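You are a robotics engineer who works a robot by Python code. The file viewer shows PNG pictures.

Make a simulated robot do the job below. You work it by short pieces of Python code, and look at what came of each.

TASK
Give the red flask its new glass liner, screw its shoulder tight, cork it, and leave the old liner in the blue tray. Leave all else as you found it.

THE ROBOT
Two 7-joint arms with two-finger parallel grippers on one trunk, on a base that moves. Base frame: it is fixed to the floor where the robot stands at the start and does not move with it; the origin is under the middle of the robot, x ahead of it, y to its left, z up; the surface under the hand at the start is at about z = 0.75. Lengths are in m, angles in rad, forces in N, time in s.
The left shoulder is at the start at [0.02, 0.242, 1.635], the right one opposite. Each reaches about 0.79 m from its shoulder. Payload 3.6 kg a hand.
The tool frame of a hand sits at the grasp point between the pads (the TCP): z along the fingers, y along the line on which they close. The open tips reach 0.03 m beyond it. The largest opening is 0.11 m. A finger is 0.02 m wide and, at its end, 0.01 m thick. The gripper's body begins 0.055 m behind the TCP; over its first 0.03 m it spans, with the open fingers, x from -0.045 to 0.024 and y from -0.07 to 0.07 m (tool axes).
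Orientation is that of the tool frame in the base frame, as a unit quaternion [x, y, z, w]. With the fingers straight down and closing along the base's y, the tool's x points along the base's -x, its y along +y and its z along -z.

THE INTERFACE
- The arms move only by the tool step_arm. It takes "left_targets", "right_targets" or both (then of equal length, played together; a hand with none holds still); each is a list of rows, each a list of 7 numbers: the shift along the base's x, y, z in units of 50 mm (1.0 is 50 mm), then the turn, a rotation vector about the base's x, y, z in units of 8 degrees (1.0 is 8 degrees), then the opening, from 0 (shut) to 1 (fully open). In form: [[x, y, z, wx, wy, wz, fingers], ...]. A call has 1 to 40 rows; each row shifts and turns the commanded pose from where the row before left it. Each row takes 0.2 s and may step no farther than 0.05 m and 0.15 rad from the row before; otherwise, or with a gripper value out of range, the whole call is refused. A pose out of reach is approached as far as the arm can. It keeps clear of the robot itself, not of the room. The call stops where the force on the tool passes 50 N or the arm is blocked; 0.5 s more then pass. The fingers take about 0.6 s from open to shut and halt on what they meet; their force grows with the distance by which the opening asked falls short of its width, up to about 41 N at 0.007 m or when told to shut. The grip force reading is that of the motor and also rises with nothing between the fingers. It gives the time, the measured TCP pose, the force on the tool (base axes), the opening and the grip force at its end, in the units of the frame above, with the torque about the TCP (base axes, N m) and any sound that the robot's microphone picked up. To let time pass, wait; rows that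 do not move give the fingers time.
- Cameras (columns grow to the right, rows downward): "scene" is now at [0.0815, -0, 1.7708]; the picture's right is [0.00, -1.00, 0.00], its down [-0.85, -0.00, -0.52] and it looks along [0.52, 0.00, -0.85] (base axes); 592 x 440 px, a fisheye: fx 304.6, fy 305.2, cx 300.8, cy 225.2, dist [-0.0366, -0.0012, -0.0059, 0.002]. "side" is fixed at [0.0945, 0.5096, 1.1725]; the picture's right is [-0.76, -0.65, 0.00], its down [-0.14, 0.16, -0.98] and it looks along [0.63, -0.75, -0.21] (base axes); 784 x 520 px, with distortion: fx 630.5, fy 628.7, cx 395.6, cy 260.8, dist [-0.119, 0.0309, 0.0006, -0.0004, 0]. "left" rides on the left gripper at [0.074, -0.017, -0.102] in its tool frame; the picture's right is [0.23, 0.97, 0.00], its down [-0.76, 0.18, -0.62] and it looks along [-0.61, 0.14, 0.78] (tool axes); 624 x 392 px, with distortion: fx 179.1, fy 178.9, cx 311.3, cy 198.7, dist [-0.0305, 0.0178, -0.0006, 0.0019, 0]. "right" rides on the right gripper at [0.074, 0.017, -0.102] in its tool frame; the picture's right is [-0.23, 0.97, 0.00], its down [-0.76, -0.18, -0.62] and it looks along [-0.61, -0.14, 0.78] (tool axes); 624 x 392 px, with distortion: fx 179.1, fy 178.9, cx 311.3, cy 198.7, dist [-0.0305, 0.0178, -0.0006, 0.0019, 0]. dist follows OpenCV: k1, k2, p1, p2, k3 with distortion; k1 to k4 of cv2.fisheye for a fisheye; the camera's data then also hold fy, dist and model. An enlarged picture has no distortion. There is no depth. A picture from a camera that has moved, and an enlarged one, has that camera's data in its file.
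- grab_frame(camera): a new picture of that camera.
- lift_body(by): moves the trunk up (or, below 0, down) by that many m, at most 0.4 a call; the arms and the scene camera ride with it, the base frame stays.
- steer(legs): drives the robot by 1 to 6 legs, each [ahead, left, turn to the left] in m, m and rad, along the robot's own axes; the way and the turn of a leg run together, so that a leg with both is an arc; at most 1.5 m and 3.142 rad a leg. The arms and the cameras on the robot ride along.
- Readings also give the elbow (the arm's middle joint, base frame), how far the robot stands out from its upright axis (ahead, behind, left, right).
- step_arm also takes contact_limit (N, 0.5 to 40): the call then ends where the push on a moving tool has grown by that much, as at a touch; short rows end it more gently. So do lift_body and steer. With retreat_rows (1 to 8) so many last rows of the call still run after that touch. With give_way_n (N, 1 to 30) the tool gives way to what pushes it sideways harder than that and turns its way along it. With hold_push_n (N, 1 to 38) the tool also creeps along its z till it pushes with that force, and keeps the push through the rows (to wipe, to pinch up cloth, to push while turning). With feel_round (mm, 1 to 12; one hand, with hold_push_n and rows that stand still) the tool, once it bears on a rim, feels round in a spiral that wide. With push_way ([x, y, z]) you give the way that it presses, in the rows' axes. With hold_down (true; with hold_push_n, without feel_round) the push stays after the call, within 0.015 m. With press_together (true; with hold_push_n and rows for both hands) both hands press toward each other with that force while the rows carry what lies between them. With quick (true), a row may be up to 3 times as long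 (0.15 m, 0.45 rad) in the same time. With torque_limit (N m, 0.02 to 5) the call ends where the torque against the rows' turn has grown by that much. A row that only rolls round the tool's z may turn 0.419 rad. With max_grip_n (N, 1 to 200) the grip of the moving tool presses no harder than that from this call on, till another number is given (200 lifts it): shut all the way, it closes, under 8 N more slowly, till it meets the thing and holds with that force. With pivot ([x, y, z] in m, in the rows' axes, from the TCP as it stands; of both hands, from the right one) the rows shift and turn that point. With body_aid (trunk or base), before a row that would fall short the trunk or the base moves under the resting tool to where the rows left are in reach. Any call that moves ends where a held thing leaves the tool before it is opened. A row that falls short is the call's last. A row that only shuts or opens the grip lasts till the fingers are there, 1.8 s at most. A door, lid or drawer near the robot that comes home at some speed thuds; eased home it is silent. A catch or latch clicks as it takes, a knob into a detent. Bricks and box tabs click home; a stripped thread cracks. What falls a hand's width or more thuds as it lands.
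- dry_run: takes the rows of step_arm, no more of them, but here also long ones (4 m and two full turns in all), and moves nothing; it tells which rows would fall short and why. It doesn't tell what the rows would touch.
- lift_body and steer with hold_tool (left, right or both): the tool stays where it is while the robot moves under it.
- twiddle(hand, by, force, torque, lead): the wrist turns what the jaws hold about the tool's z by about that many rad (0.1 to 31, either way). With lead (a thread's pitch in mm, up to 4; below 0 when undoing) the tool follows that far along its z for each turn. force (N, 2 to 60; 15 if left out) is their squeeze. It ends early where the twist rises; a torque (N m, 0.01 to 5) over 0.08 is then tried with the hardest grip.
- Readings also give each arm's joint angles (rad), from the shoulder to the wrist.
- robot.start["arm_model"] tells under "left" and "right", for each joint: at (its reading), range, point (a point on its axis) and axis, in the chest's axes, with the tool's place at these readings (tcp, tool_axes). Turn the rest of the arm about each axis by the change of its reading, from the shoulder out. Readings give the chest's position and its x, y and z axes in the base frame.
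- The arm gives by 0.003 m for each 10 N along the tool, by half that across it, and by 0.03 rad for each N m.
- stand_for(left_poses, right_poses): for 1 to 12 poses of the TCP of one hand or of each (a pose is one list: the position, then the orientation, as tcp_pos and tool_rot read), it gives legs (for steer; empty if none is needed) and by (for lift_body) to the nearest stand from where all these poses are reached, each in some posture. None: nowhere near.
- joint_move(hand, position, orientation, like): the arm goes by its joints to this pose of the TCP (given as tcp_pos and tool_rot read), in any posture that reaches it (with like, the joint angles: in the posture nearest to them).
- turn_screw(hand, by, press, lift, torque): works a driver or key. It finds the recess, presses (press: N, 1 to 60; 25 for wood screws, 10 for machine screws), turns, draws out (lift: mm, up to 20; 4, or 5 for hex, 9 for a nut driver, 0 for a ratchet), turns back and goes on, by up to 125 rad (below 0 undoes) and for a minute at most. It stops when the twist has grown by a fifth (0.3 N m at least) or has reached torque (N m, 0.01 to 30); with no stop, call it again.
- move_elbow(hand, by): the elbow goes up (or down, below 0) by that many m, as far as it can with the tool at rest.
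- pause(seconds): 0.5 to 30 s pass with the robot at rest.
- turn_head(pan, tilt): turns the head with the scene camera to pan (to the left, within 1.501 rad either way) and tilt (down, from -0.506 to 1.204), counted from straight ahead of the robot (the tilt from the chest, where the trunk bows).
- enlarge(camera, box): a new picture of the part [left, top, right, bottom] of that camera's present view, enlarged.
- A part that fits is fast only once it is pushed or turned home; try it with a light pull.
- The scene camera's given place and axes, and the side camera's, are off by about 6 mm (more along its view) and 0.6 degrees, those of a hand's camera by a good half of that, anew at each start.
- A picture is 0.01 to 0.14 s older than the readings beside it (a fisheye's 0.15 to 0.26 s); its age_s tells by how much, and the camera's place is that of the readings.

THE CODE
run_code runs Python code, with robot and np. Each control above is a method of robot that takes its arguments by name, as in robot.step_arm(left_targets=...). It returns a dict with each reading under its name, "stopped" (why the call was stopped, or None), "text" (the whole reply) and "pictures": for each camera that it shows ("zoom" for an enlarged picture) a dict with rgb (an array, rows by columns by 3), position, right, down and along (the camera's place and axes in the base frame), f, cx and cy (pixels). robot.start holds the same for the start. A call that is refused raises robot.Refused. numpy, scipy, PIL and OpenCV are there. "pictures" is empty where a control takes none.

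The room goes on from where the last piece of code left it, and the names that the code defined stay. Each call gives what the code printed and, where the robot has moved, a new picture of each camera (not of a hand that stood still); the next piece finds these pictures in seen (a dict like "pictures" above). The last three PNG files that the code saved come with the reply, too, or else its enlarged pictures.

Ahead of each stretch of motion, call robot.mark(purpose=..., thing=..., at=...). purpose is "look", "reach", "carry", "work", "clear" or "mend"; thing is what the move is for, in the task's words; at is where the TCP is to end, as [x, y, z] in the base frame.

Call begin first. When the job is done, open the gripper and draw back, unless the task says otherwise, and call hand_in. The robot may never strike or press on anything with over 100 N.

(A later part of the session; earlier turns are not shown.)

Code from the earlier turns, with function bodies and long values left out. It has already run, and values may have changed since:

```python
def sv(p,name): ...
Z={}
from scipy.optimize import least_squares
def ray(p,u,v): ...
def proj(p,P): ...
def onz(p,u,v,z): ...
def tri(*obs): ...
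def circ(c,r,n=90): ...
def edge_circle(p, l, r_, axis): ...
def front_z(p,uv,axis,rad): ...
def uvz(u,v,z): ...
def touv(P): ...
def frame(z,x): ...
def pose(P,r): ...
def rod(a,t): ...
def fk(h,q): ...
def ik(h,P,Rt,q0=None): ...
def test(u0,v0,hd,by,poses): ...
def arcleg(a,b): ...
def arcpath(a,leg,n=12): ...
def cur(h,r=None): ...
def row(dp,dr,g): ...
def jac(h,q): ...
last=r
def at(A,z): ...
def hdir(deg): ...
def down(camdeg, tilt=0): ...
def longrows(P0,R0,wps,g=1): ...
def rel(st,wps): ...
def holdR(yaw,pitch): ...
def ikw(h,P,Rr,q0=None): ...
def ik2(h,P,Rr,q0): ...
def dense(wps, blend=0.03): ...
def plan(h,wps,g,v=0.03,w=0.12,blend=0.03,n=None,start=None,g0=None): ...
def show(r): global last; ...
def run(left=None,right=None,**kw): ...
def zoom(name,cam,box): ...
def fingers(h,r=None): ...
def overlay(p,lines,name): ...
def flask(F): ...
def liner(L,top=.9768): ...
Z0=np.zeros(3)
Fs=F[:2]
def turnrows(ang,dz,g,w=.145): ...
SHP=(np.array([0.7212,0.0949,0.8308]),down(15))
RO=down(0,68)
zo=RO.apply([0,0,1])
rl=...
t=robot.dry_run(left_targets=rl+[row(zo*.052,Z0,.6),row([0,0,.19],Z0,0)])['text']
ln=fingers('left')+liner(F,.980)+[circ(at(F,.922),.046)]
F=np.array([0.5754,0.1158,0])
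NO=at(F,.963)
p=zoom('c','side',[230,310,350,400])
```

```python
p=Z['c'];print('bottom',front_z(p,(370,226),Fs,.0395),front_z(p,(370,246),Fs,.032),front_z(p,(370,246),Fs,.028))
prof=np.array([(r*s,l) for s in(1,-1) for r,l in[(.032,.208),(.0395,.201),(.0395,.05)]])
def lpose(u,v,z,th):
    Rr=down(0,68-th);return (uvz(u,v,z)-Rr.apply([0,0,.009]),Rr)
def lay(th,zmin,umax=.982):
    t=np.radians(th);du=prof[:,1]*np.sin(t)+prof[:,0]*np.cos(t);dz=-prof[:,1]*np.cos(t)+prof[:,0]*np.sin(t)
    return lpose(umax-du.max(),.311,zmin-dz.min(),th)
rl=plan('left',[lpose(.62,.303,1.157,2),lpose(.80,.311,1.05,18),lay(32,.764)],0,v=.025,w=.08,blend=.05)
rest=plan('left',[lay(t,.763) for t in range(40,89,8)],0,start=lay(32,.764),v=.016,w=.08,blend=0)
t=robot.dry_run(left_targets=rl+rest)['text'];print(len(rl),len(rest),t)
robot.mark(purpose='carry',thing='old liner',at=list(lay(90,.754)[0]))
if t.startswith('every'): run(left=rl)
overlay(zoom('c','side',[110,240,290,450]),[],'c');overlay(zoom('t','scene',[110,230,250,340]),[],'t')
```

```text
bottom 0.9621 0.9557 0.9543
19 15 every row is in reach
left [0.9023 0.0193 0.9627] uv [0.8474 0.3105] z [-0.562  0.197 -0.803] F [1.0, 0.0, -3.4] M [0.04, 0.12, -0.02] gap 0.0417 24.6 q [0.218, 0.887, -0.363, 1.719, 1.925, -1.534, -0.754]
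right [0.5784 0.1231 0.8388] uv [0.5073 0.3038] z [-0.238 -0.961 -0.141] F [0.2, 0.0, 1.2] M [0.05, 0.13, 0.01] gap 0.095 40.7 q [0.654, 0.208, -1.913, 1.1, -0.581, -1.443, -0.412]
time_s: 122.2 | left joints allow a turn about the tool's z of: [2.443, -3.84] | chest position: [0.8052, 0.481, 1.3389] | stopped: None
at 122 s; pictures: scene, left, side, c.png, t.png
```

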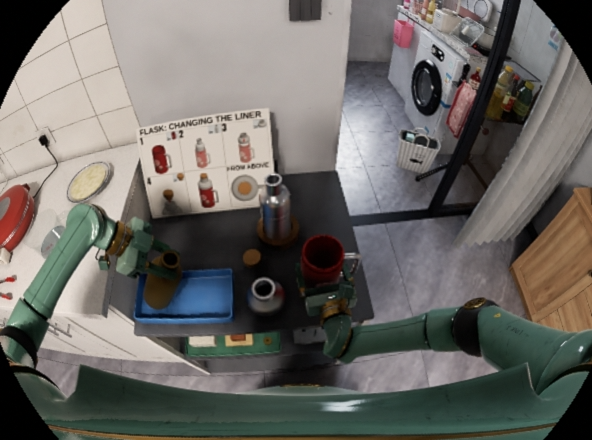

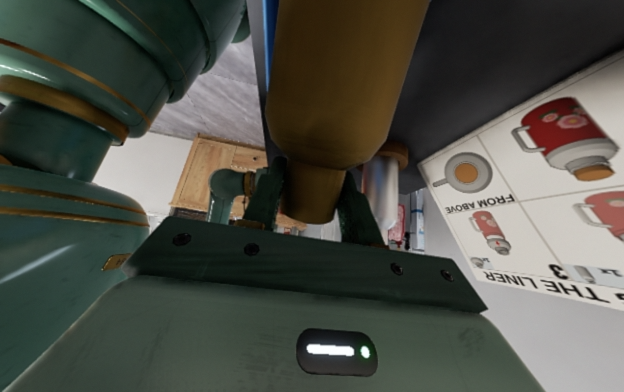

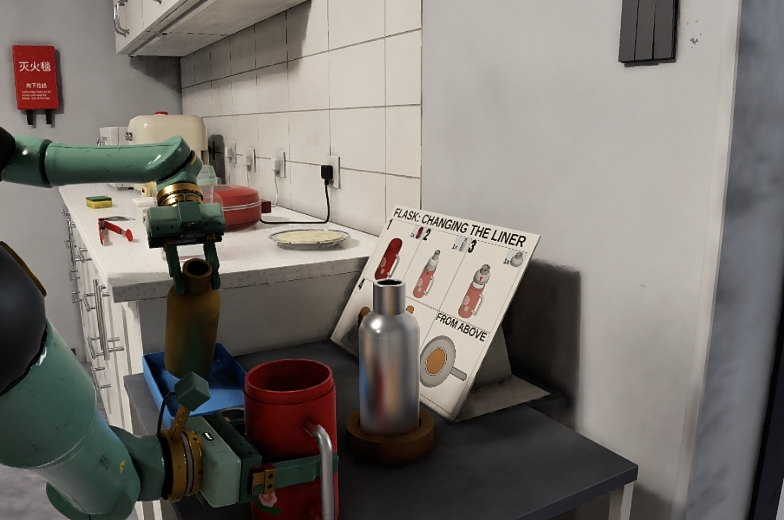

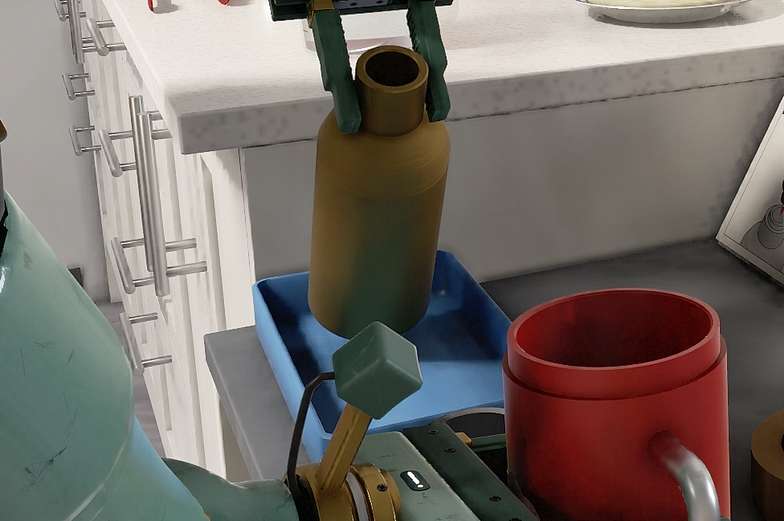

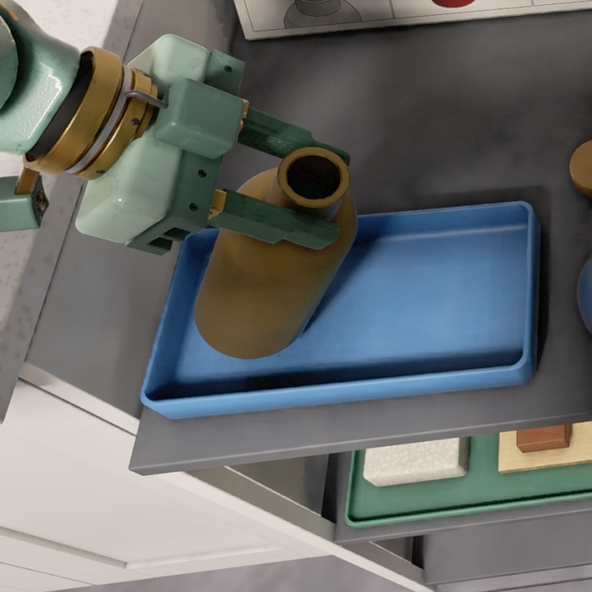

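```python
prof=np.array([(r*s,l) for s in(1,-1) for r,l in[(.032,.204),(.0395,.197),(.0395,.05)]])
rest=plan('left',[lay(t,.761,.981) for t in [40,48,56,64,72,80,89.5]],0,v=.016,w=.08,blend=0)
run(left=rest)
overlay(zoom('t','scene',[110,230,290,340]),[],'t');zoom('b','left',[180,0,440,240])
if last['left_wrist_force'][2]<-0.3 and not last['stopped']:
    run(left=[row([0,0,-.0015],Z0,0)]*7,contact_limit=2.5)
overlay(zoom('c','side',[110,240,290,450]),[],'c');overlay(zoom('t','scene',[110,230,290,340]),[],'t');overlay(zoom('b','left',[180,0,440,240]),[],'b')
```

```text
left [0.8327 0.0437 0.8123] uv [0.7737 0.3111] z [ 0.356 -0.122 -0.927] F [0.3, 0.7, -2.3] M [0.07, 0.09, 0.11] gap 0.0417 24.8 q [0.564, 0.34, -1.037, 1.265, 1.051, -1.99, 0.003]
right [0.5784 0.1232 0.8388] uv [0.5073 0.3039] z [-0.237 -0.961 -0.14 ] F [0.0, 0.5, 2.7] M [0.03, 0.19, -0.04] gap 0.095 40.6 q [0.654, 0.206, -1.913, 1.1, -0.581, -1.442, -0.412]
time_s: 125.5 | left joints allow a turn about the tool's z of: [3.142, -3.491] | chest position: [0.8051, 0.4812, 1.3389] | stopped: None
left [0.8322 0.0451 0.8101] uv [0.7727 0.3122] z [ 0.358 -0.122 -0.926] F [0.6, -0.8, -2.1] M [-0.02, 0.11, -0.06] gap 0.0417 24.7 q [0.564, 0.335, -1.04, 1.258, 1.044, -1.988, 0.003]
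right [0.5784 0.1232 0.8388] uv [0.5073 0.3039] z [-0.238 -0.961 -0.137] F [0.5, -0.2, 0.7] M [0.03, 0.09, 0.03] gap 0.095 41.2 q [0.654, 0.208, -1.913, 1.1, -0.581, -1.443, -0.412]
time_s: 126.7 | left joints allow a turn about the tool's z of: [3.142, -3.491] | chest position: [0.8051, 0.4812, 1.3389] | stopped in row 4 (left hand): the force on the tool changed by as much as was asked; the commanded pose now lies on the row's line, as far along as the tool got | stopped: stopped in row 4 (left hand): the force on the tool changed by as much as was asked; the commanded pose now lies on the row's line, as far along as the tool got
at 127 s; pictures: scene, left, side, c.png, t.png, b.png
```

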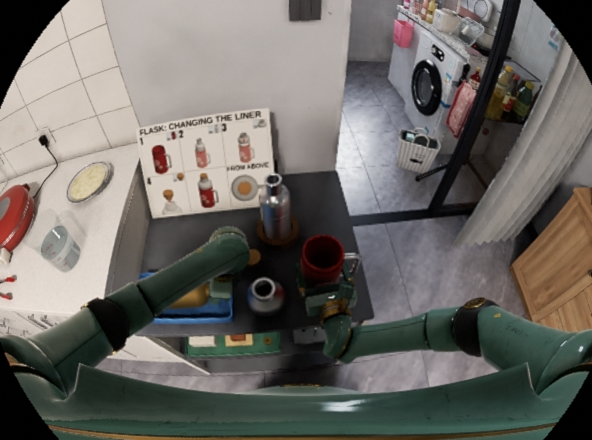

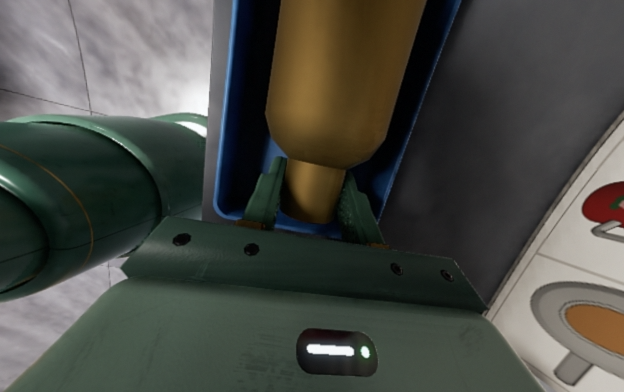

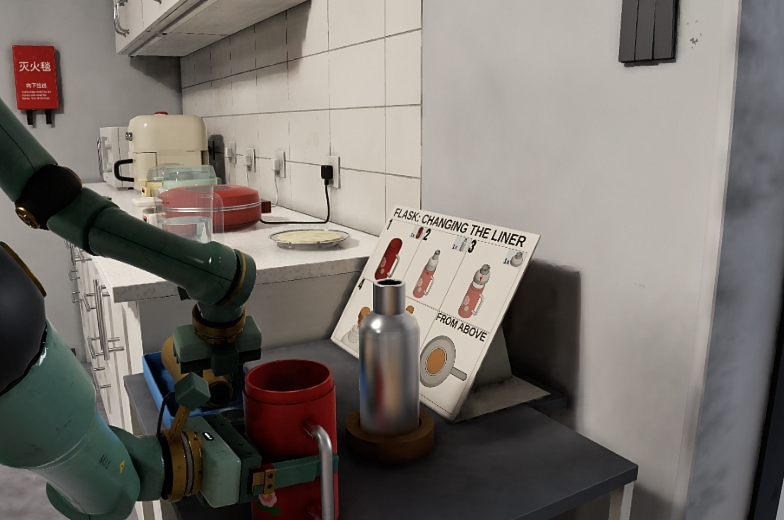

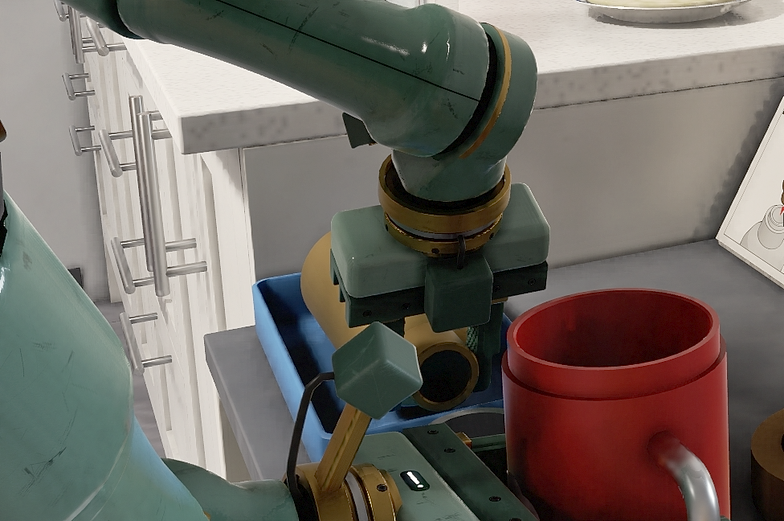

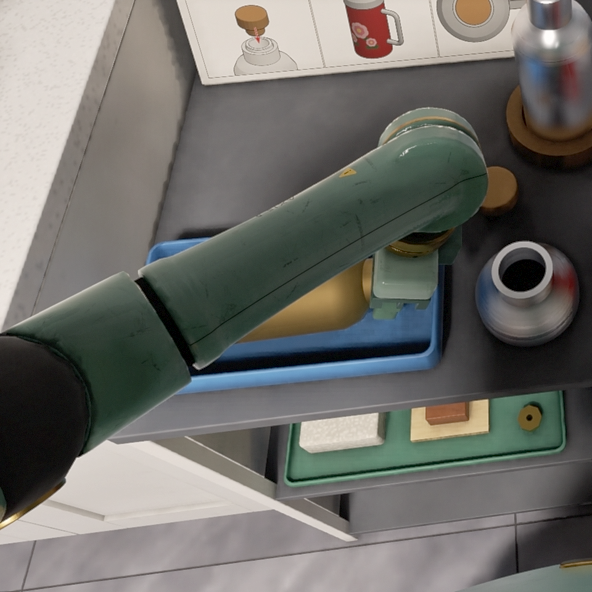

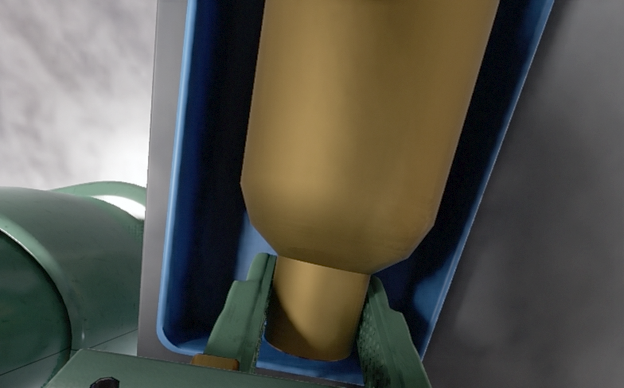

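```python
run(left=[row([0,0,-.0015],Z0,0)]*8,contact_limit=5)
overlay(zoom('b','left',[180,0,440,240]),[],'b')
```

```text
left [0.8309 0.0446 0.8037] uv [0.7717 0.3113] z [ 0.363 -0.123 -0.923] F [-0.6, -0.4, -1.2] M [-0.01, 0.05, 0.03] gap 0.0417 24.1 q [0.565, 0.323, -1.049, 1.223, 1.026, -1.962, -0.012]
right [0.5784 0.1233 0.8388] uv [0.5073 0.304 ] z [-0.237 -0.962 -0.136] F [-0.3, 0.5, 1.4] M [0.07, 0.15, -0.03] gap 0.095 40.7 q [0.654, 0.206, -1.913, 1.1, -0.581, -1.442, -0.41]
time_s: 128.7 | left joints allow a turn about the tool's z of: [3.142, -3.491] | chest position: [0.8051, 0.4814, 1.3389] | stopped in row 7 (left hand): the force on the tool changed by as much as was asked; the commanded pose now lies on the row's line, as far along as the tool got | stopped: stopped in row 7 (left hand): the force on the tool changed by as much as was asked; the commanded pose now lies on the row's line, as far along as the tool got
at 129 s; pictures: scene, left, side, b.png
```

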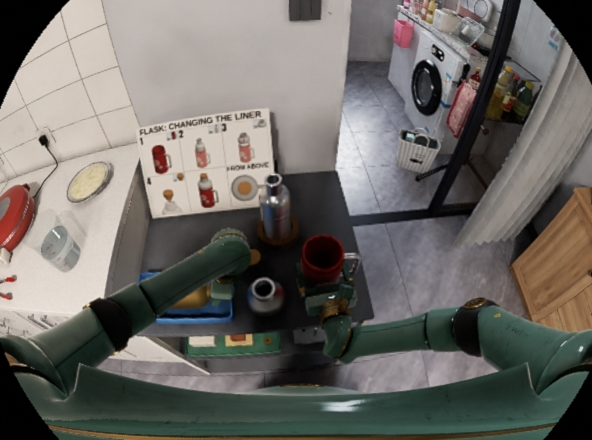

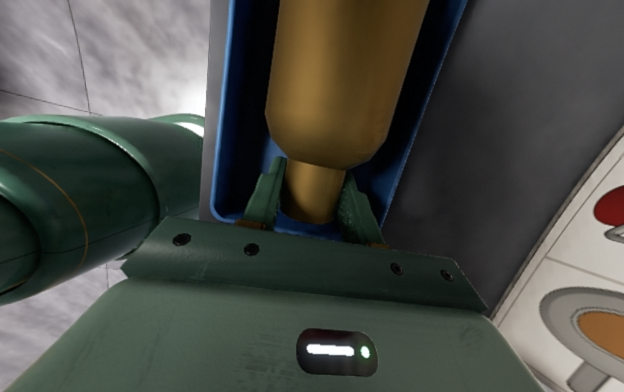

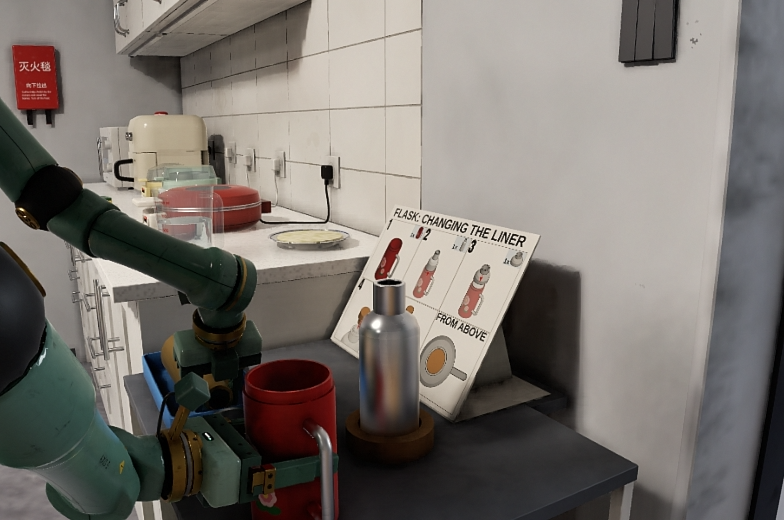

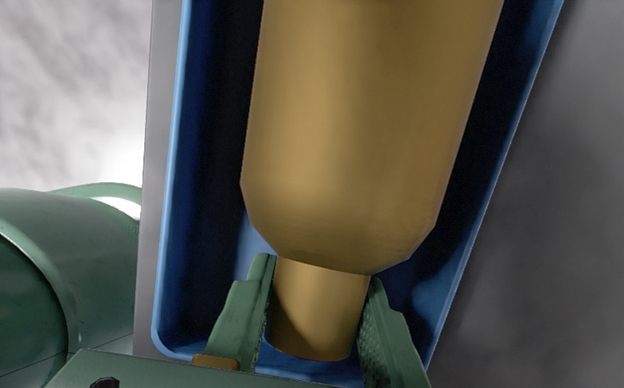

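```python
print(onz(Z['nl'],331,289,.977),tri((Z['nl'],331,289),(Z['sc2'],366,211),(Z['scene'],286.5,239.5),(Z['ltop'],388.5,66.5)))
L=np.array([.6080,-.0805,0])
robot.mark(purpose='clear',thing='old liner',at=list(uvz(.768,.311,.87)))
run(left=[row([0,0,-.001],Z0,0),row(Z0,Z0,.42),row(Z0,Z0,.56)])
RN=down(65,15);zn=RN.apply([0,0,1]);NN=at(L,.962)-zn*.014
rl=plan('left',[(uvz(.768,.311,.87),down(0,-20)),(uvz(.72,.27,1.04),down(35,0)),(NN+[0,0,.052],RN)],.6,v=.035,w=.145,blend=[.02,.05])
t=robot.dry_run(left_targets=rl+[row([0,0,-.052],Z0,.6),row([0,0,.08],Z0,0),row(F-L+[0,0,.115],Z0,0),row([0,0,-.195],Z0,0)])['text'];print(len(rl),t)
robot.mark(purpose='reach',thing='new glass liner',at=list(NN))
if t.startswith('every'): run(left=rl)
ln=fingers('left')+liner(L)
overlay(zoom('b','left',[240,70,390,220]),ln,'b');overlay(zoom('c','side',[330,220,450,340]),ln,'c');overlay(zoom('t','scene',[110,230,290,340]),[],'t')
```

```text
[ 0.6096 -0.0816  0.977 ] (array([ 0.6071, -0.0801,  0.9739]), [0.0041, 0.0044, 0.003, 0.0021])
left [0.8328 0.0456 0.8026] uv [0.7731 0.3129] z [ 0.348 -0.123 -0.929] F [-0.8, 0.0, -0.7] M [-0.02, 0.03, -0.02] gap 0.0618 0.0 q [0.56, 0.333, -1.047, 1.232, 1.021, -1.937, -0.023]
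right [0.5784 0.1233 0.8388] uv [0.5073 0.304 ] z [-0.239 -0.961 -0.138] F [0.1, -0.4, 1.4] M [0.06, 0.1, 0.03] gap 0.095 40.4 q [0.654, 0.206, -1.913, 1.1, -0.581, -1.443, -0.41]
time_s: 129.7 | left_mean force: [-0.04, 0.0, -0.05] | right_mean force: [0.56, -0.65, 1.31] | left joints allow a turn about the tool's z of: [3.142, -3.491] | chest position: [0.805, 0.4813, 1.3389] | stopped: None
15 every row is in reach
left [ 0.6107 -0.08    1.027 ] uv [0.6037 0.1221] z [-0.176 -0.18  -0.968] F [-0.7, 0.4, 0.5] M [-0.02, -0.02, 0.02] gap 0.0659 0.1 q [1.042, 0.01, -0.737, 0.929, 1.115, -1.805, 0.808]
right [0.5784 0.1234 0.8388] uv [0.5072 0.3041] z [-0.237 -0.962 -0.139] F [0.2, 0.4, 1.2] M [0.02, 0.13, 0.03] gap 0.095 41.2 q [0.654, 0.208, -1.911, 1.1, -0.581, -1.443, -0.412]
time_s: 133.8 | left joints allow a turn about the tool's z of: [3.84, -2.618] | chest position: [0.805, 0.4812, 1.3388] | stopped: None
at 134 s; pictures: scene, left, side, b.png, c.png, t.png
```

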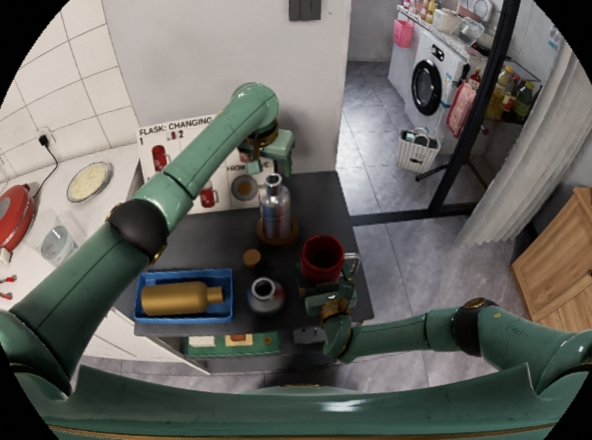

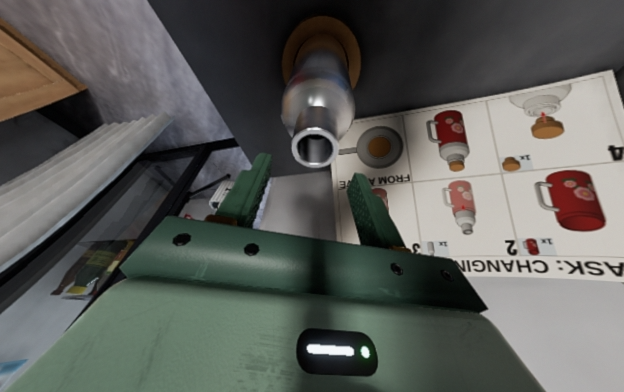

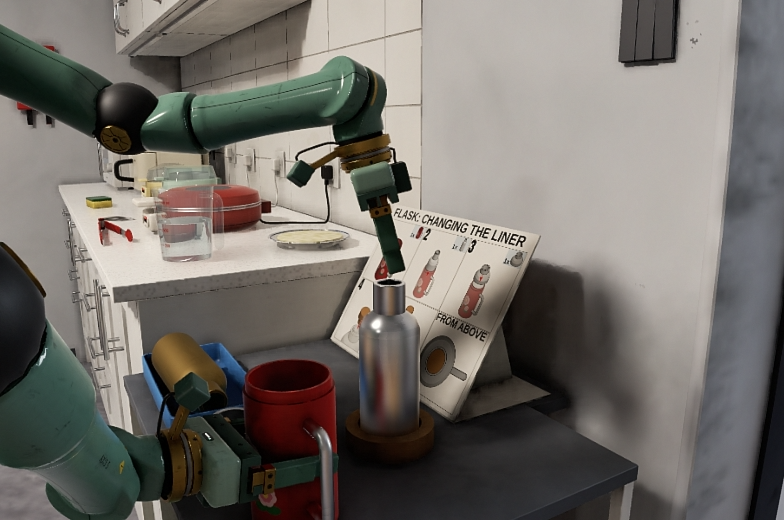

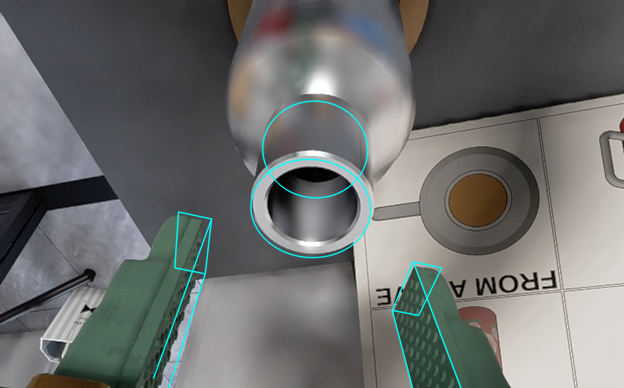

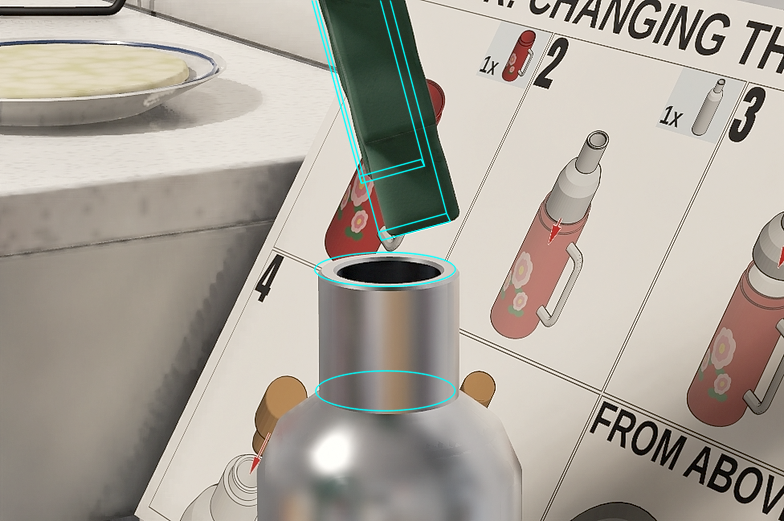

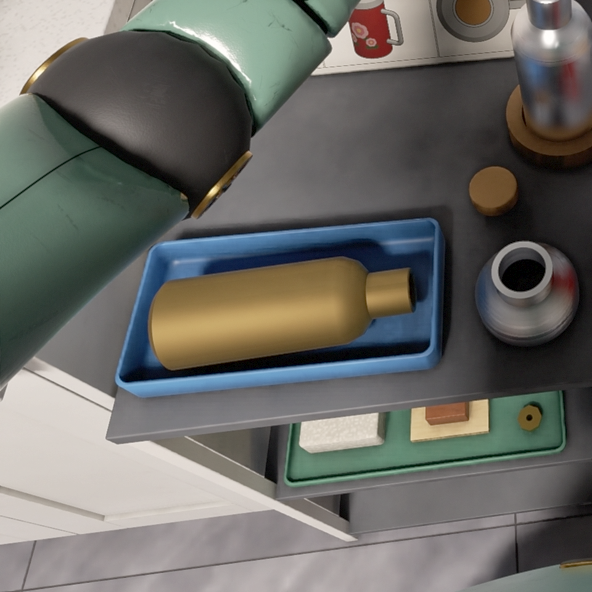

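```python
L=L+hdir(65)*.0012+RN.apply([0,.0005,0]);NN=at(L,.962)-zn*.014
run(left=plan('left',[(NN,RN)],.52,v=.015))
run(left=[row(Z0,Z0,0)],max_grip_n=26)
zoom('g0','left',[220,0,410,240])
robot.mark(purpose='carry',thing='new glass liner',at=list(NN+F-L))
if .038<last['left_finger_gap']<.044:
    rl=plan('left',[(NN+[0,0,.06],RN),(NN+[0,0,.195],RN),(NN+F-L+[0,0,.195],RN),(NN+F-L+[0,0,.183],RN)],0,start=(NN,RN),v=.022,blend=[0,.065,.006])
    run(left=rl)
ln=fingers('left')+[circ(at(F,.9215),.0455),circ(at(F,.9215),.042),circ(at(F,.9455),.0395)]
overlay(zoom('b','left',[230,0,410,130]),ln,'b');overlay(zoom('c','side',[230,310,350,400]),ln,'c');overlay(zoom('t','right',[120,0,470,160]),ln,'t')
```

```text
left [ 0.6095 -0.0777  0.9758] uv [0.6018 0.1239] z [-0.178 -0.188 -0.966] F [0.7, 0.4, -0.3] M [-0.01, -0.01, -0.03] gap 0.0587 0.0 q [0.997, -0.007, -0.775, 0.833, 1.023, -1.621, 0.724]
right [0.5783 0.1234 0.8388] uv [0.5071 0.3041] z [-0.237 -0.962 -0.136] F [1.2, -0.8, 1.3] M [0.05, 0.14, -0.01] gap 0.095 40.9 q [0.654, 0.208, -1.911, 1.1, -0.581, -1.443, -0.41]
time_s: 135.5 | left joints allow a turn about the tool's z of: [3.84, -2.618] | chest position: [0.805, 0.4813, 1.3388] | stopped: None
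left [ 0.6102 -0.0769  0.9756] uv [0.6022 0.1249] z [-0.178 -0.19  -0.966] F [0.2, -0.8, -0.2] M [-0.06, 0.04, 0.01] gap 0.0417 23.3 q [0.993, -0.003, -0.775, 0.838, 1.023, -1.623, 0.728]
right [0.5784 0.1234 0.8388] uv [0.5072 0.3041] z [-0.241 -0.961 -0.136] F [0.0, 0.1, 0.7] M [0.03, 0.11, 0.02] gap 0.095 40.7 q [0.654, 0.208, -1.911, 1.101, -0.581, -1.443, -0.412]
time_s: 136.8 | left_mean force: [0.02, -0.46, -0.05] | right_mean force: [0.68, -0.19, 1.27] | left joints allow a turn about the tool's z of: [3.84, -2.618] | chest position: [0.805, 0.4811, 1.3388] | stopped: None
left [0.5768 0.1199 1.1585] uv [0.5069 0.3003] z [-0.177 -0.187 -0.966] F [-0.3, -0.1, -1.9] M [-0.03, -0.02, -0.01] gap 0.0417 23.1 q [1.223, 0.03, -1.105, 1.644, 1.852, -2.428, 1.951]
right [0.5783 0.1233 0.8388] uv [0.5072 0.304 ] z [-0.238 -0.961 -0.137] F [0.9, -0.3, 2.4] M [0.04, 0.13, -0.02] gap 0.095 40.8 q [0.654, 0.208, -1.911, 1.101, -0.581, -1.443, -0.412]
time_s: 141.2 | left joints allow a turn about the tool's z of: [5.061, -1.047] | chest position: [0.8049, 0.481, 1.3386] | stopped: None
at 141 s; pictures: scene, left, side, b.png, c.png, t.png
```

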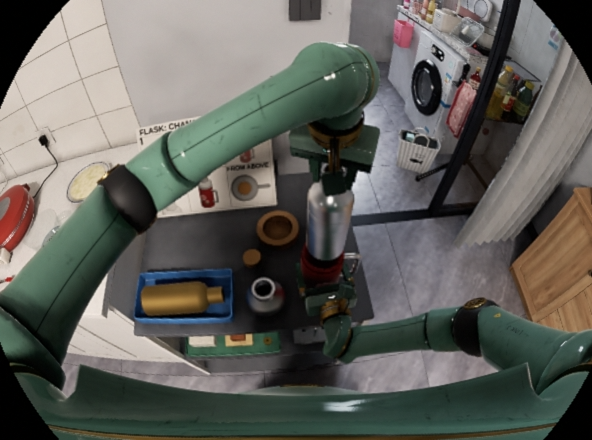

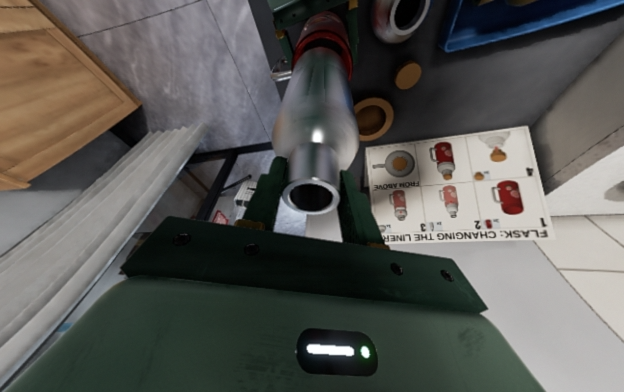

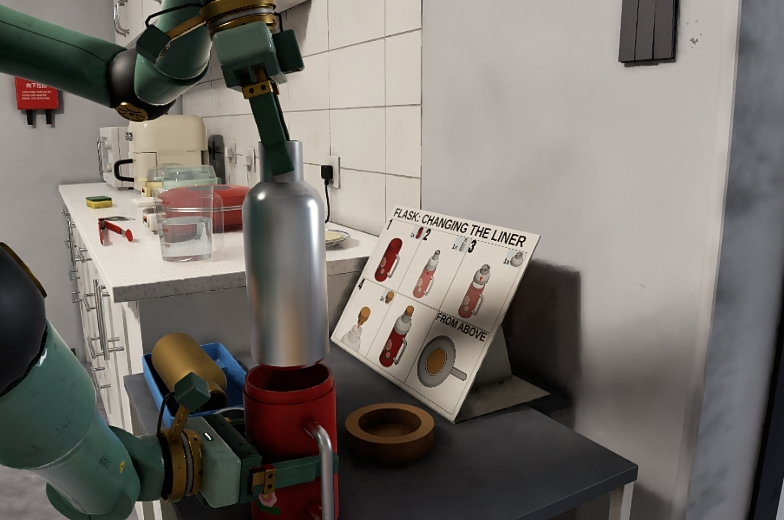

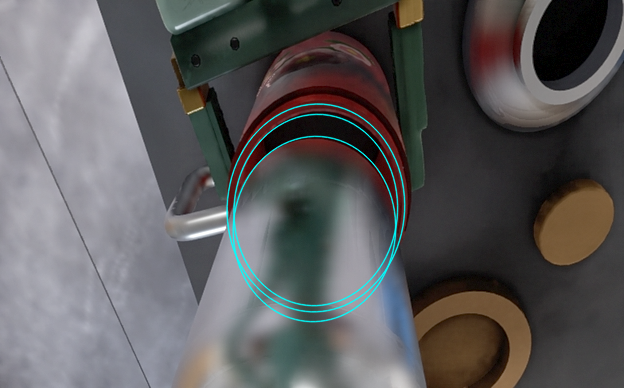

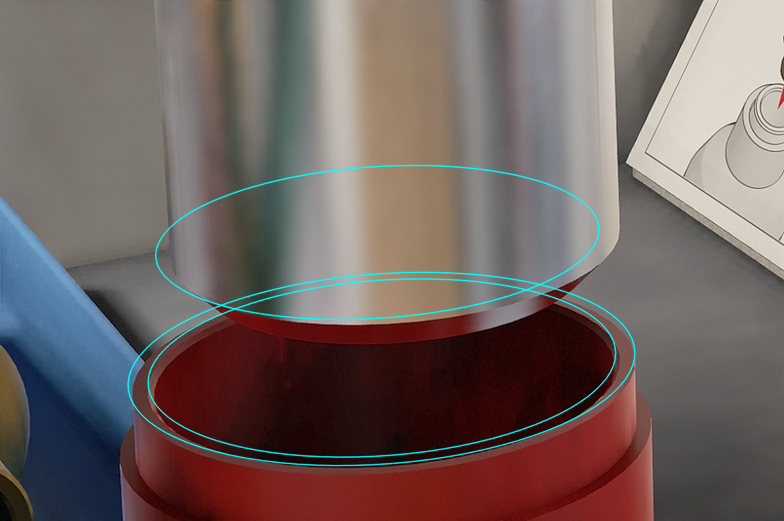

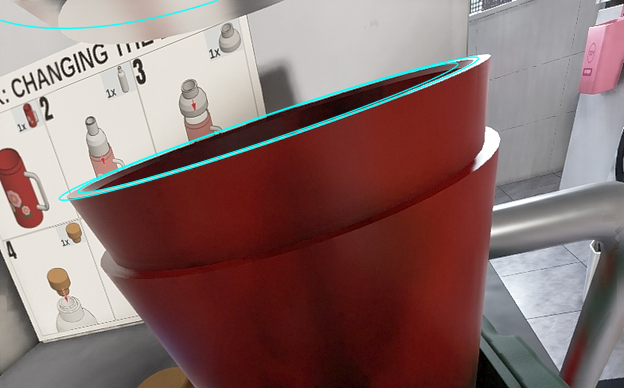

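```python
overlay(zoom('b','left',[280,10,370,80]),[],'b');overlay(zoom('s','scene',[290,220,360,295]),[],'s');overlay(zoom('c2','side',[180,130,400,420]),[circ(at(F,z),.0395) for z in(.9455,1.095)]+liner(F,1.16),'c2')
```

```text
at 141 s; pictures: b.png, s.png, c2.png
```

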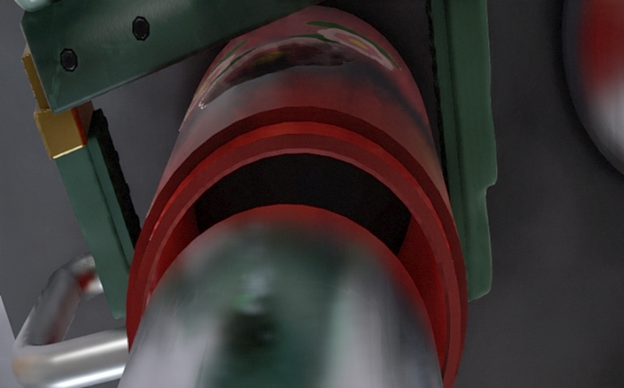

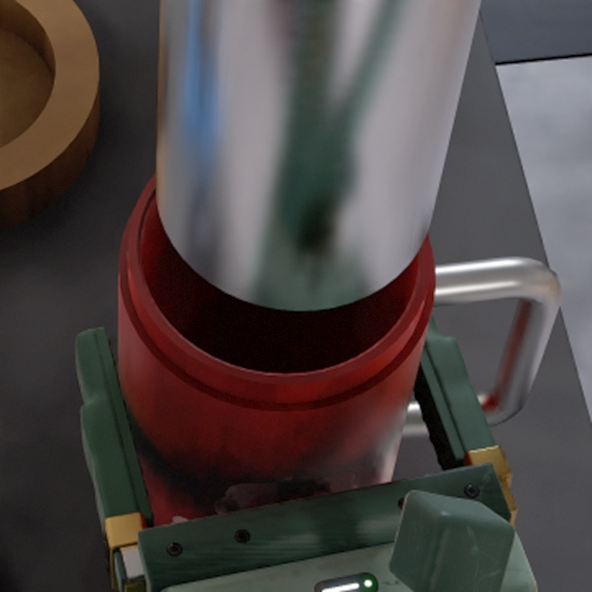

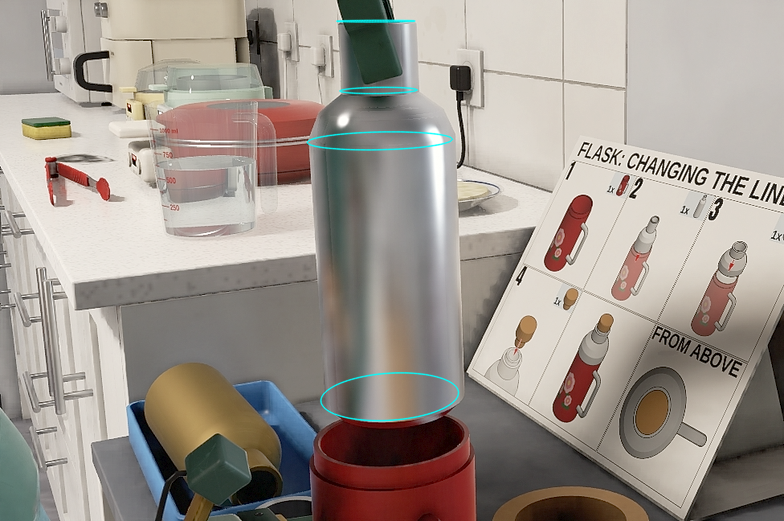

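```python
def fitc(p,pts,z,r):
    Q=np.array([onz(p,*uv,z)[:2] for uv in pts]);s=least_squares(lambda c:np.linalg.norm(Q-c,axis=1)-r,F[:2]);return s.x,np.round(s.fun*1000,1)
a=fitc(Z['b'],[(196,205),(240,168),(305,153),(370,172),(411,215)],.9205,.041);b=fitc(Z['b'],[(203,232),(240,211),(290,204),(350,217),(398,255)],.9455,.0395);print(a,b,a[0]-b[0])
a=fitc(Z['s'],[(142,262),(186,342),(280,374),(370,342),(420,275)],.9215,.042);b=fitc(Z['s'],[(162,225),(212,285),(300,311),(380,288),(428,232)],.9455,.0395);print(a,b,a[0]-b[0])
p=Z['c'];print(edge_circle(p,(133,388),(636,358),Fs),edge_circle(p,(166,262),(619,232),Fs))
```

```text
(array([0.5778, 0.1164]), array([-0.3,  0.1,  0.1,  0.3, -0.3])) (array([0.5749, 0.1155]), array([ 0.1,  0.1, -0.3, -0. ,  0.2])) [0.003  0.0009]
(array([0.578 , 0.1214]), array([-1.4,  0.8,  0.7, -1.3, -0.1])) (array([0.5737, 0.1194]), array([ 0. ,  0.1,  0. , -0.2,  0.2])) [0.0043 0.0021]
(np.float64(0.0904), array([0.9211, 0.9203]), array([0.5751, 0.1153])) (np.float64(0.0809), array([0.9443, 0.9447]), array([0.5737, 0.1136]))
at 141 s; pictures: none, as the robot has not moved
```

```python
rl=[row([.0009,0,-.002],[.002,-.003,0],0)]*2+[row([0,0,-.004],Z0,0)]*6+[row([0,0,-.01],Z0,0)]*14+[row([0,0,-.002],Z0,0)]*9
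run(left=rl,contact_limit=5)
overlay(zoom('b','left',[230,40,410,240]),[],'b');zoom('c','side',[200,270,400,520])
```

```text
left [0.5788 0.1185 0.9796] uv [0.5092 0.2996] z [-0.178 -0.186 -0.966] F [-0.2, -0.4, -2.5] M [0.07, -0.05, 0.01] gap 0.0417 23.8 q [0.843, 0.038, -1.159, 1.478, 1.185, -1.953, 1.484]
right [0.5783 0.1233 0.8388] uv [0.5072 0.304 ] z [-0.24  -0.961 -0.139] F [0.4, -0.7, 4.4] M [0.0, -0.01, 0.03] gap 0.095 40.5 q [0.653, 0.204, -1.913, 1.093, -0.583, -1.442, -0.408]
time_s: 150.6 | left joints allow a turn about the tool's z of: [4.538, -1.745] | chest position: [0.8043, 0.4805, 1.3394] | stopped in row 30 (left hand): the force on the tool changed by as much as was asked; the commanded pose now lies on the row's line, as far along as the tool got | stopped: stopped in row 30 (left hand): the force on the tool changed by as much as was asked; the commanded pose now lies on the row's line, as far along as the tool got
at 151 s; pictures: scene, left, side, b.png, c.png
```

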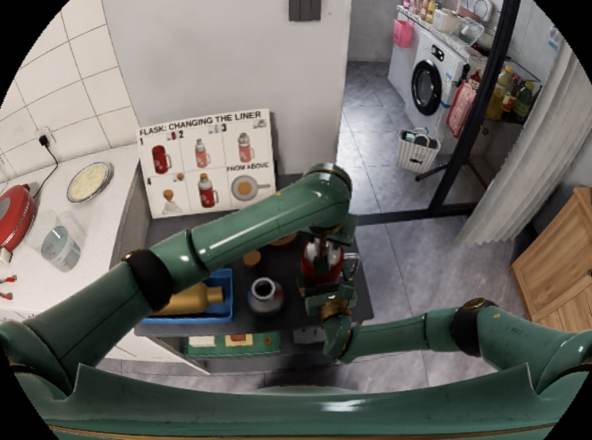

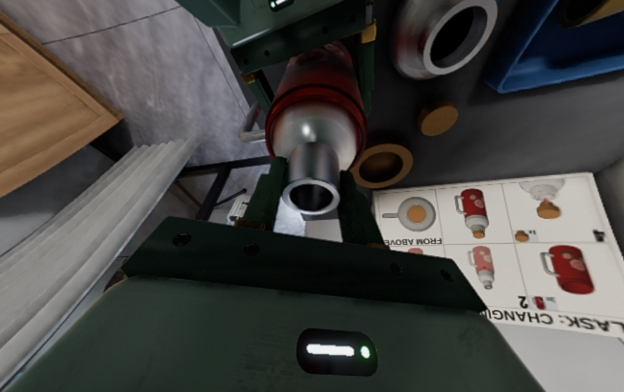

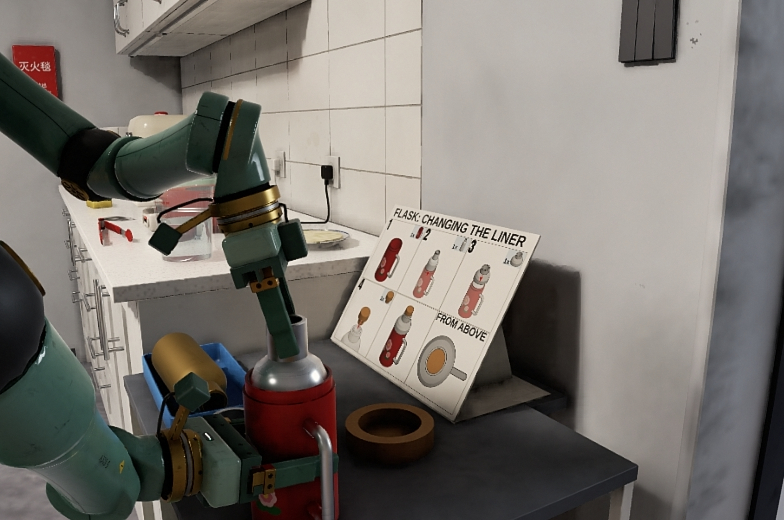

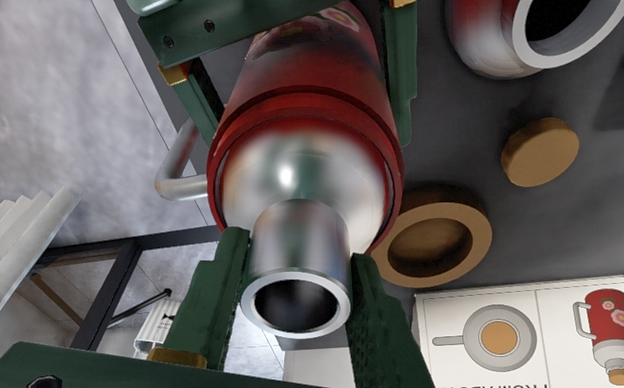

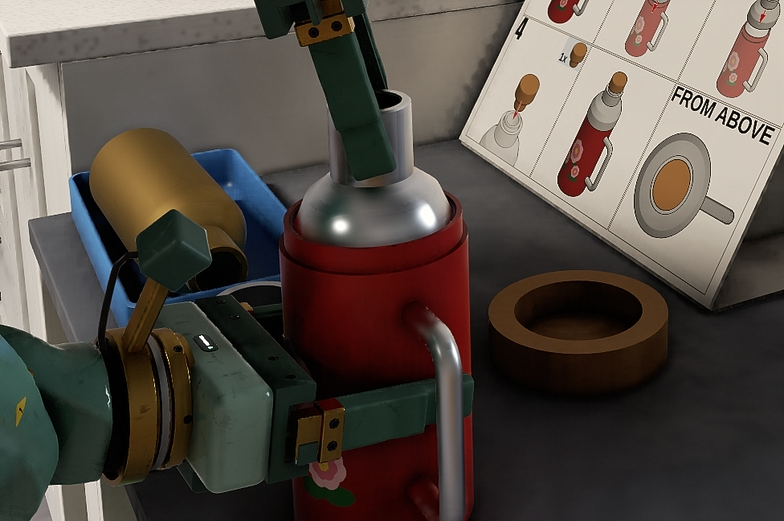

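```python
robot.mark(purpose='work',thing='new glass liner',at=list(cur('left')[0]))
run(left=[row([0,0,-.0012],Z0,0)]*3)
robot.mark(purpose='clear',thing='new glass liner',at=list(cur('left')[0]+[0,0,.06]))
run(left=[row([0,0,.002],Z0,0),row(Z0,Z0,.42),row(Z0,Z0,.58)],max_grip_n=200)
P0=cur('left')[0]
rl=plan('left',[(P0+[0,0,.07],down(60,10)),(at(SHP[0],1.04),down(28,0)),(at(SHP[0],.865),down(20))],.68,v=.032,w=.145,blend=[.025,.04])
t=robot.dry_run(left_targets=rl+[row([0,0,-.035],Z0,.6)])['text'];print(len(rl),t)
robot.mark(purpose='reach',thing="flask's shoulder",at=list(SHP[0]))
if t.startswith('every'): run(left=rl)
ln=fingers('left')+[circ(at(SHP[0],.817),.028),circ(at(SHP[0],.817),.0225)]+liner(F,.980)+[circ(at(F,.9215),.0455)]
overlay(zoom('b','left',[240,80,390,220]),ln,'b');overlay(zoom('c','side',[230,290,350,420]),ln,'c')
```

```text
left [0.5786 0.1184 0.9795] uv [0.5091 0.2994] z [-0.178 -0.186 -0.966] F [0.1, 0.6, 6.0] M [0.19, -0.14, 0.01] gap 0.0417 22.9 q [0.843, 0.037, -1.157, 1.475, 1.185, -1.951, 1.482]
right [0.5783 0.1233 0.8388] uv [0.5072 0.304 ] z [-0.24  -0.961 -0.139] F [-0.2, 0.3, 1.7] M [-0.04, 0.01, 0.06] gap 0.095 40.5 q [0.653, 0.202, -1.913, 1.091, -0.583, -1.442, -0.407]
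time_s: 151.4 | left joints allow a turn about the tool's z of: [4.538, -1.745] | chest position: [0.8044, 0.4807, 1.3395] | stopped: None
left [0.5785 0.1195 0.9794] uv [0.5086 0.3004] z [-0.175 -0.185 -0.967] F [-0.2, -0.4, -0.2] M [-0.02, -0.01, 0.04] gap 0.0638 0.1 q [0.843, 0.037, -1.159, 1.473, 1.185, -1.95, 1.482]
right [0.5783 0.1233 0.8388] uv [0.5072 0.304 ] z [-0.24  -0.961 -0.139] F [0.3, 0.8, 3.0] M [0.0, 0.04, -0.02] gap 0.095 40.5 q [0.653, 0.204, -1.913, 1.093, -0.583, -1.442, -0.408]
time_s: 152.7 | left_mean force: [0.18, -0.05, -0.36] | right_mean force: [0.34, 0.54, 2.39] | left joints allow a turn about the tool's z of: [4.538, -1.745] | chest position: [0.8043, 0.4805, 1.3395] | stopped: None
14 every row is in reach
left [0.7217 0.0957 0.8629] uv [0.6518 0.3243] z [ 0.006  0.    -1.   ] F [-1.0, -0.9, -0.1] M [-0.01, 0.05, -0.02] gap 0.0752 0.1 q [0.59, 0.284, -1.014, 1.457, 1.204, -1.885, 0.389]
right [0.5783 0.1233 0.8388] uv [0.5072 0.304 ] z [-0.24  -0.961 -0.139] F [-0.3, 0.9, 2.4] M [0.03, -0.03, 0.03] gap 0.095 40.6 q [0.653, 0.202, -1.913, 1.091, -0.583, -1.44, -0.407]
time_s: 156.0 | left joints allow a turn about the tool's z of: [3.491, -2.967] | chest position: [0.8044, 0.4806, 1.3397] | stopped: None
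at 156 s; pictures: scene, left, side, b.png, c.png
```

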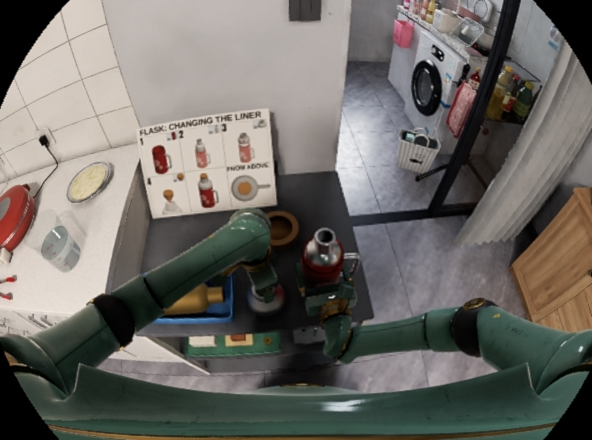

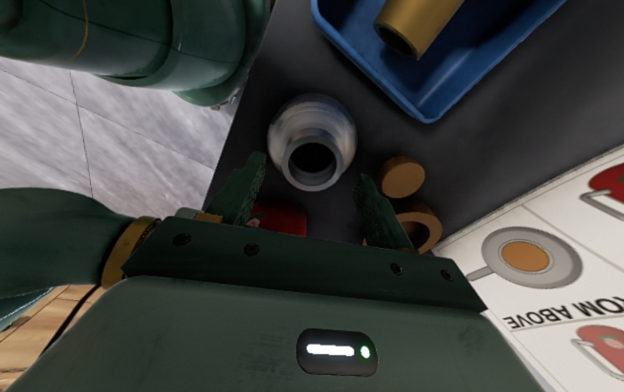

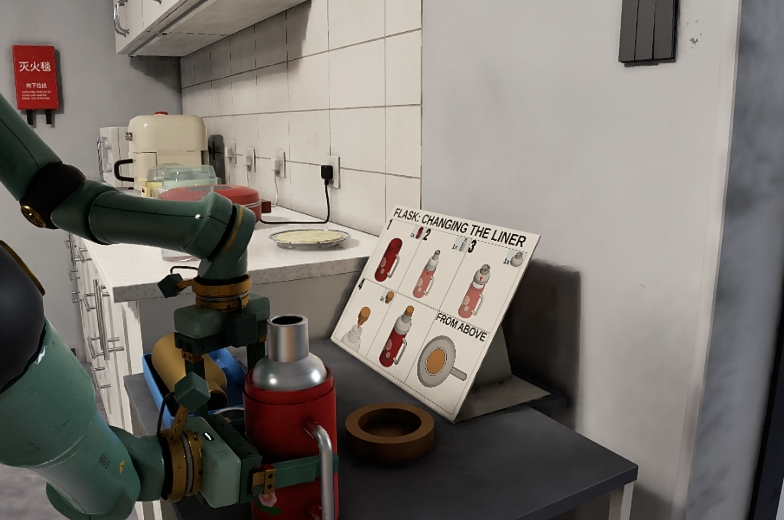

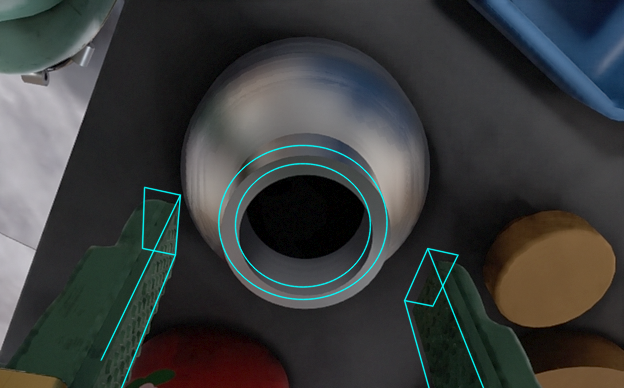

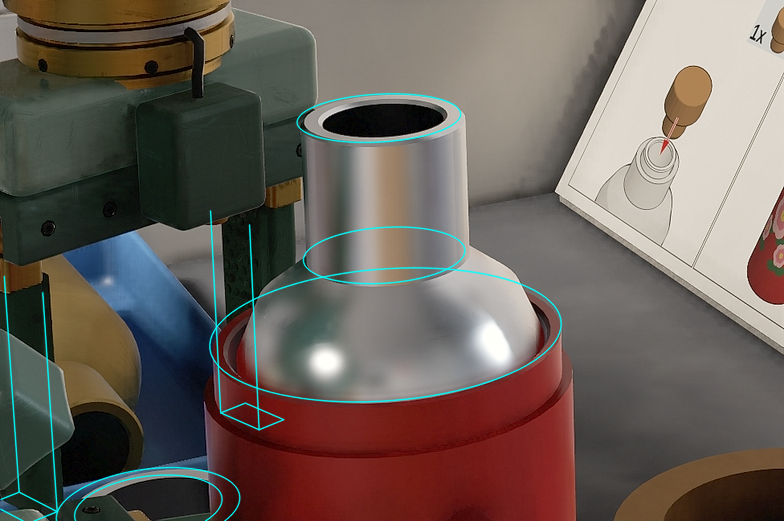

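```python
run(left=plan('left',[(at(SHP[0],.8305),down(20))],.6,n=5,start=(cur('left')[0],down(20)))+[row(Z0,Z0,0)])
robot.mark(purpose='carry',thing="flask's shoulder",at=list(at(F,.9985)))
F=np.array([0.5757,0.1161,0])
rl=plan('left',[(at(SHP[0],.93),down(20)),(at(SHP[0],1.09),down(55)),(at(F,1.10),down(115)),(at(F,1.03),down(142))],0,v=.03,w=.145,blend=[0,.04,.02],start=(cur('left')[0],down(20)))
t=robot.dry_run(left_targets=rl+[row([0,0,-.035],Z0,0)])['text'];print(len(rl),t)
if t.startswith('every') and .05<last['left_finger_gap']<.058: run(left=rl)
ln=[circ(at(F,1.03-.0135),.028),circ(at(F,1.03-.0805),.0497),circ(at(F,.9215),.0455)]
overlay(zoom('b','left',[240,80,390,220]),ln,'b');overlay(zoom('c','side',[225,260,355,410]),ln,'c');overlay(zoom('s','scene',[290,205,360,295]),[],'s')
```

```text
left [0.7204 0.094  0.8319] uv [0.6511 0.3223] z [-0.004 -0.002 -1.   ] F [0.0, 0.6, 0.9] M [-0.02, 0.0, -0.03] gap 0.0547 40.4 q [0.574, 0.258, -1.031, 1.344, 1.119, -1.742, 0.288]
right [0.5783 0.1233 0.8388] uv [0.5072 0.304 ] z [-0.24  -0.961 -0.139] F [-0.1, 0.5, 1.7] M [0.03, 0.05, 0.02] gap 0.095 40.6 q [0.653, 0.202, -1.913, 1.091, -0.583, -1.44, -0.407]
time_s: 158.7 | left joints allow a turn about the tool's z of: [3.316, -2.967] | chest position: [0.8044, 0.4806, 1.3397] | stopped: None
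21 every row is in reach
left [0.5749 0.1142 1.0287] uv [0.5069 0.2943] z [-0.001 -0.002 -1.   ] F [0.0, 0.2, -0.7] M [0.0, 0.0, 0.03] gap 0.0547 41.4 q [1.182, 0.005, -1.353, 1.29, 1.759, -2.012, 2.913]
right [0.5783 0.1232 0.8388] uv [0.5072 0.3039] z [-0.24  -0.961 -0.139] F [1.4, -0.4, 2.5] M [-0.02, 0.01, 0.05] gap 0.095 41.1 q [0.654, 0.204, -1.913, 1.094, -0.583, -1.442, -0.41]
time_s: 163.3 | left joints allow a turn about the tool's z of: [5.934, -0.175] | chest position: [0.8042, 0.4804, 1.3391] | stopped: None
at 163 s; pictures: scene, left, side, b.png, c.png, s.png
```

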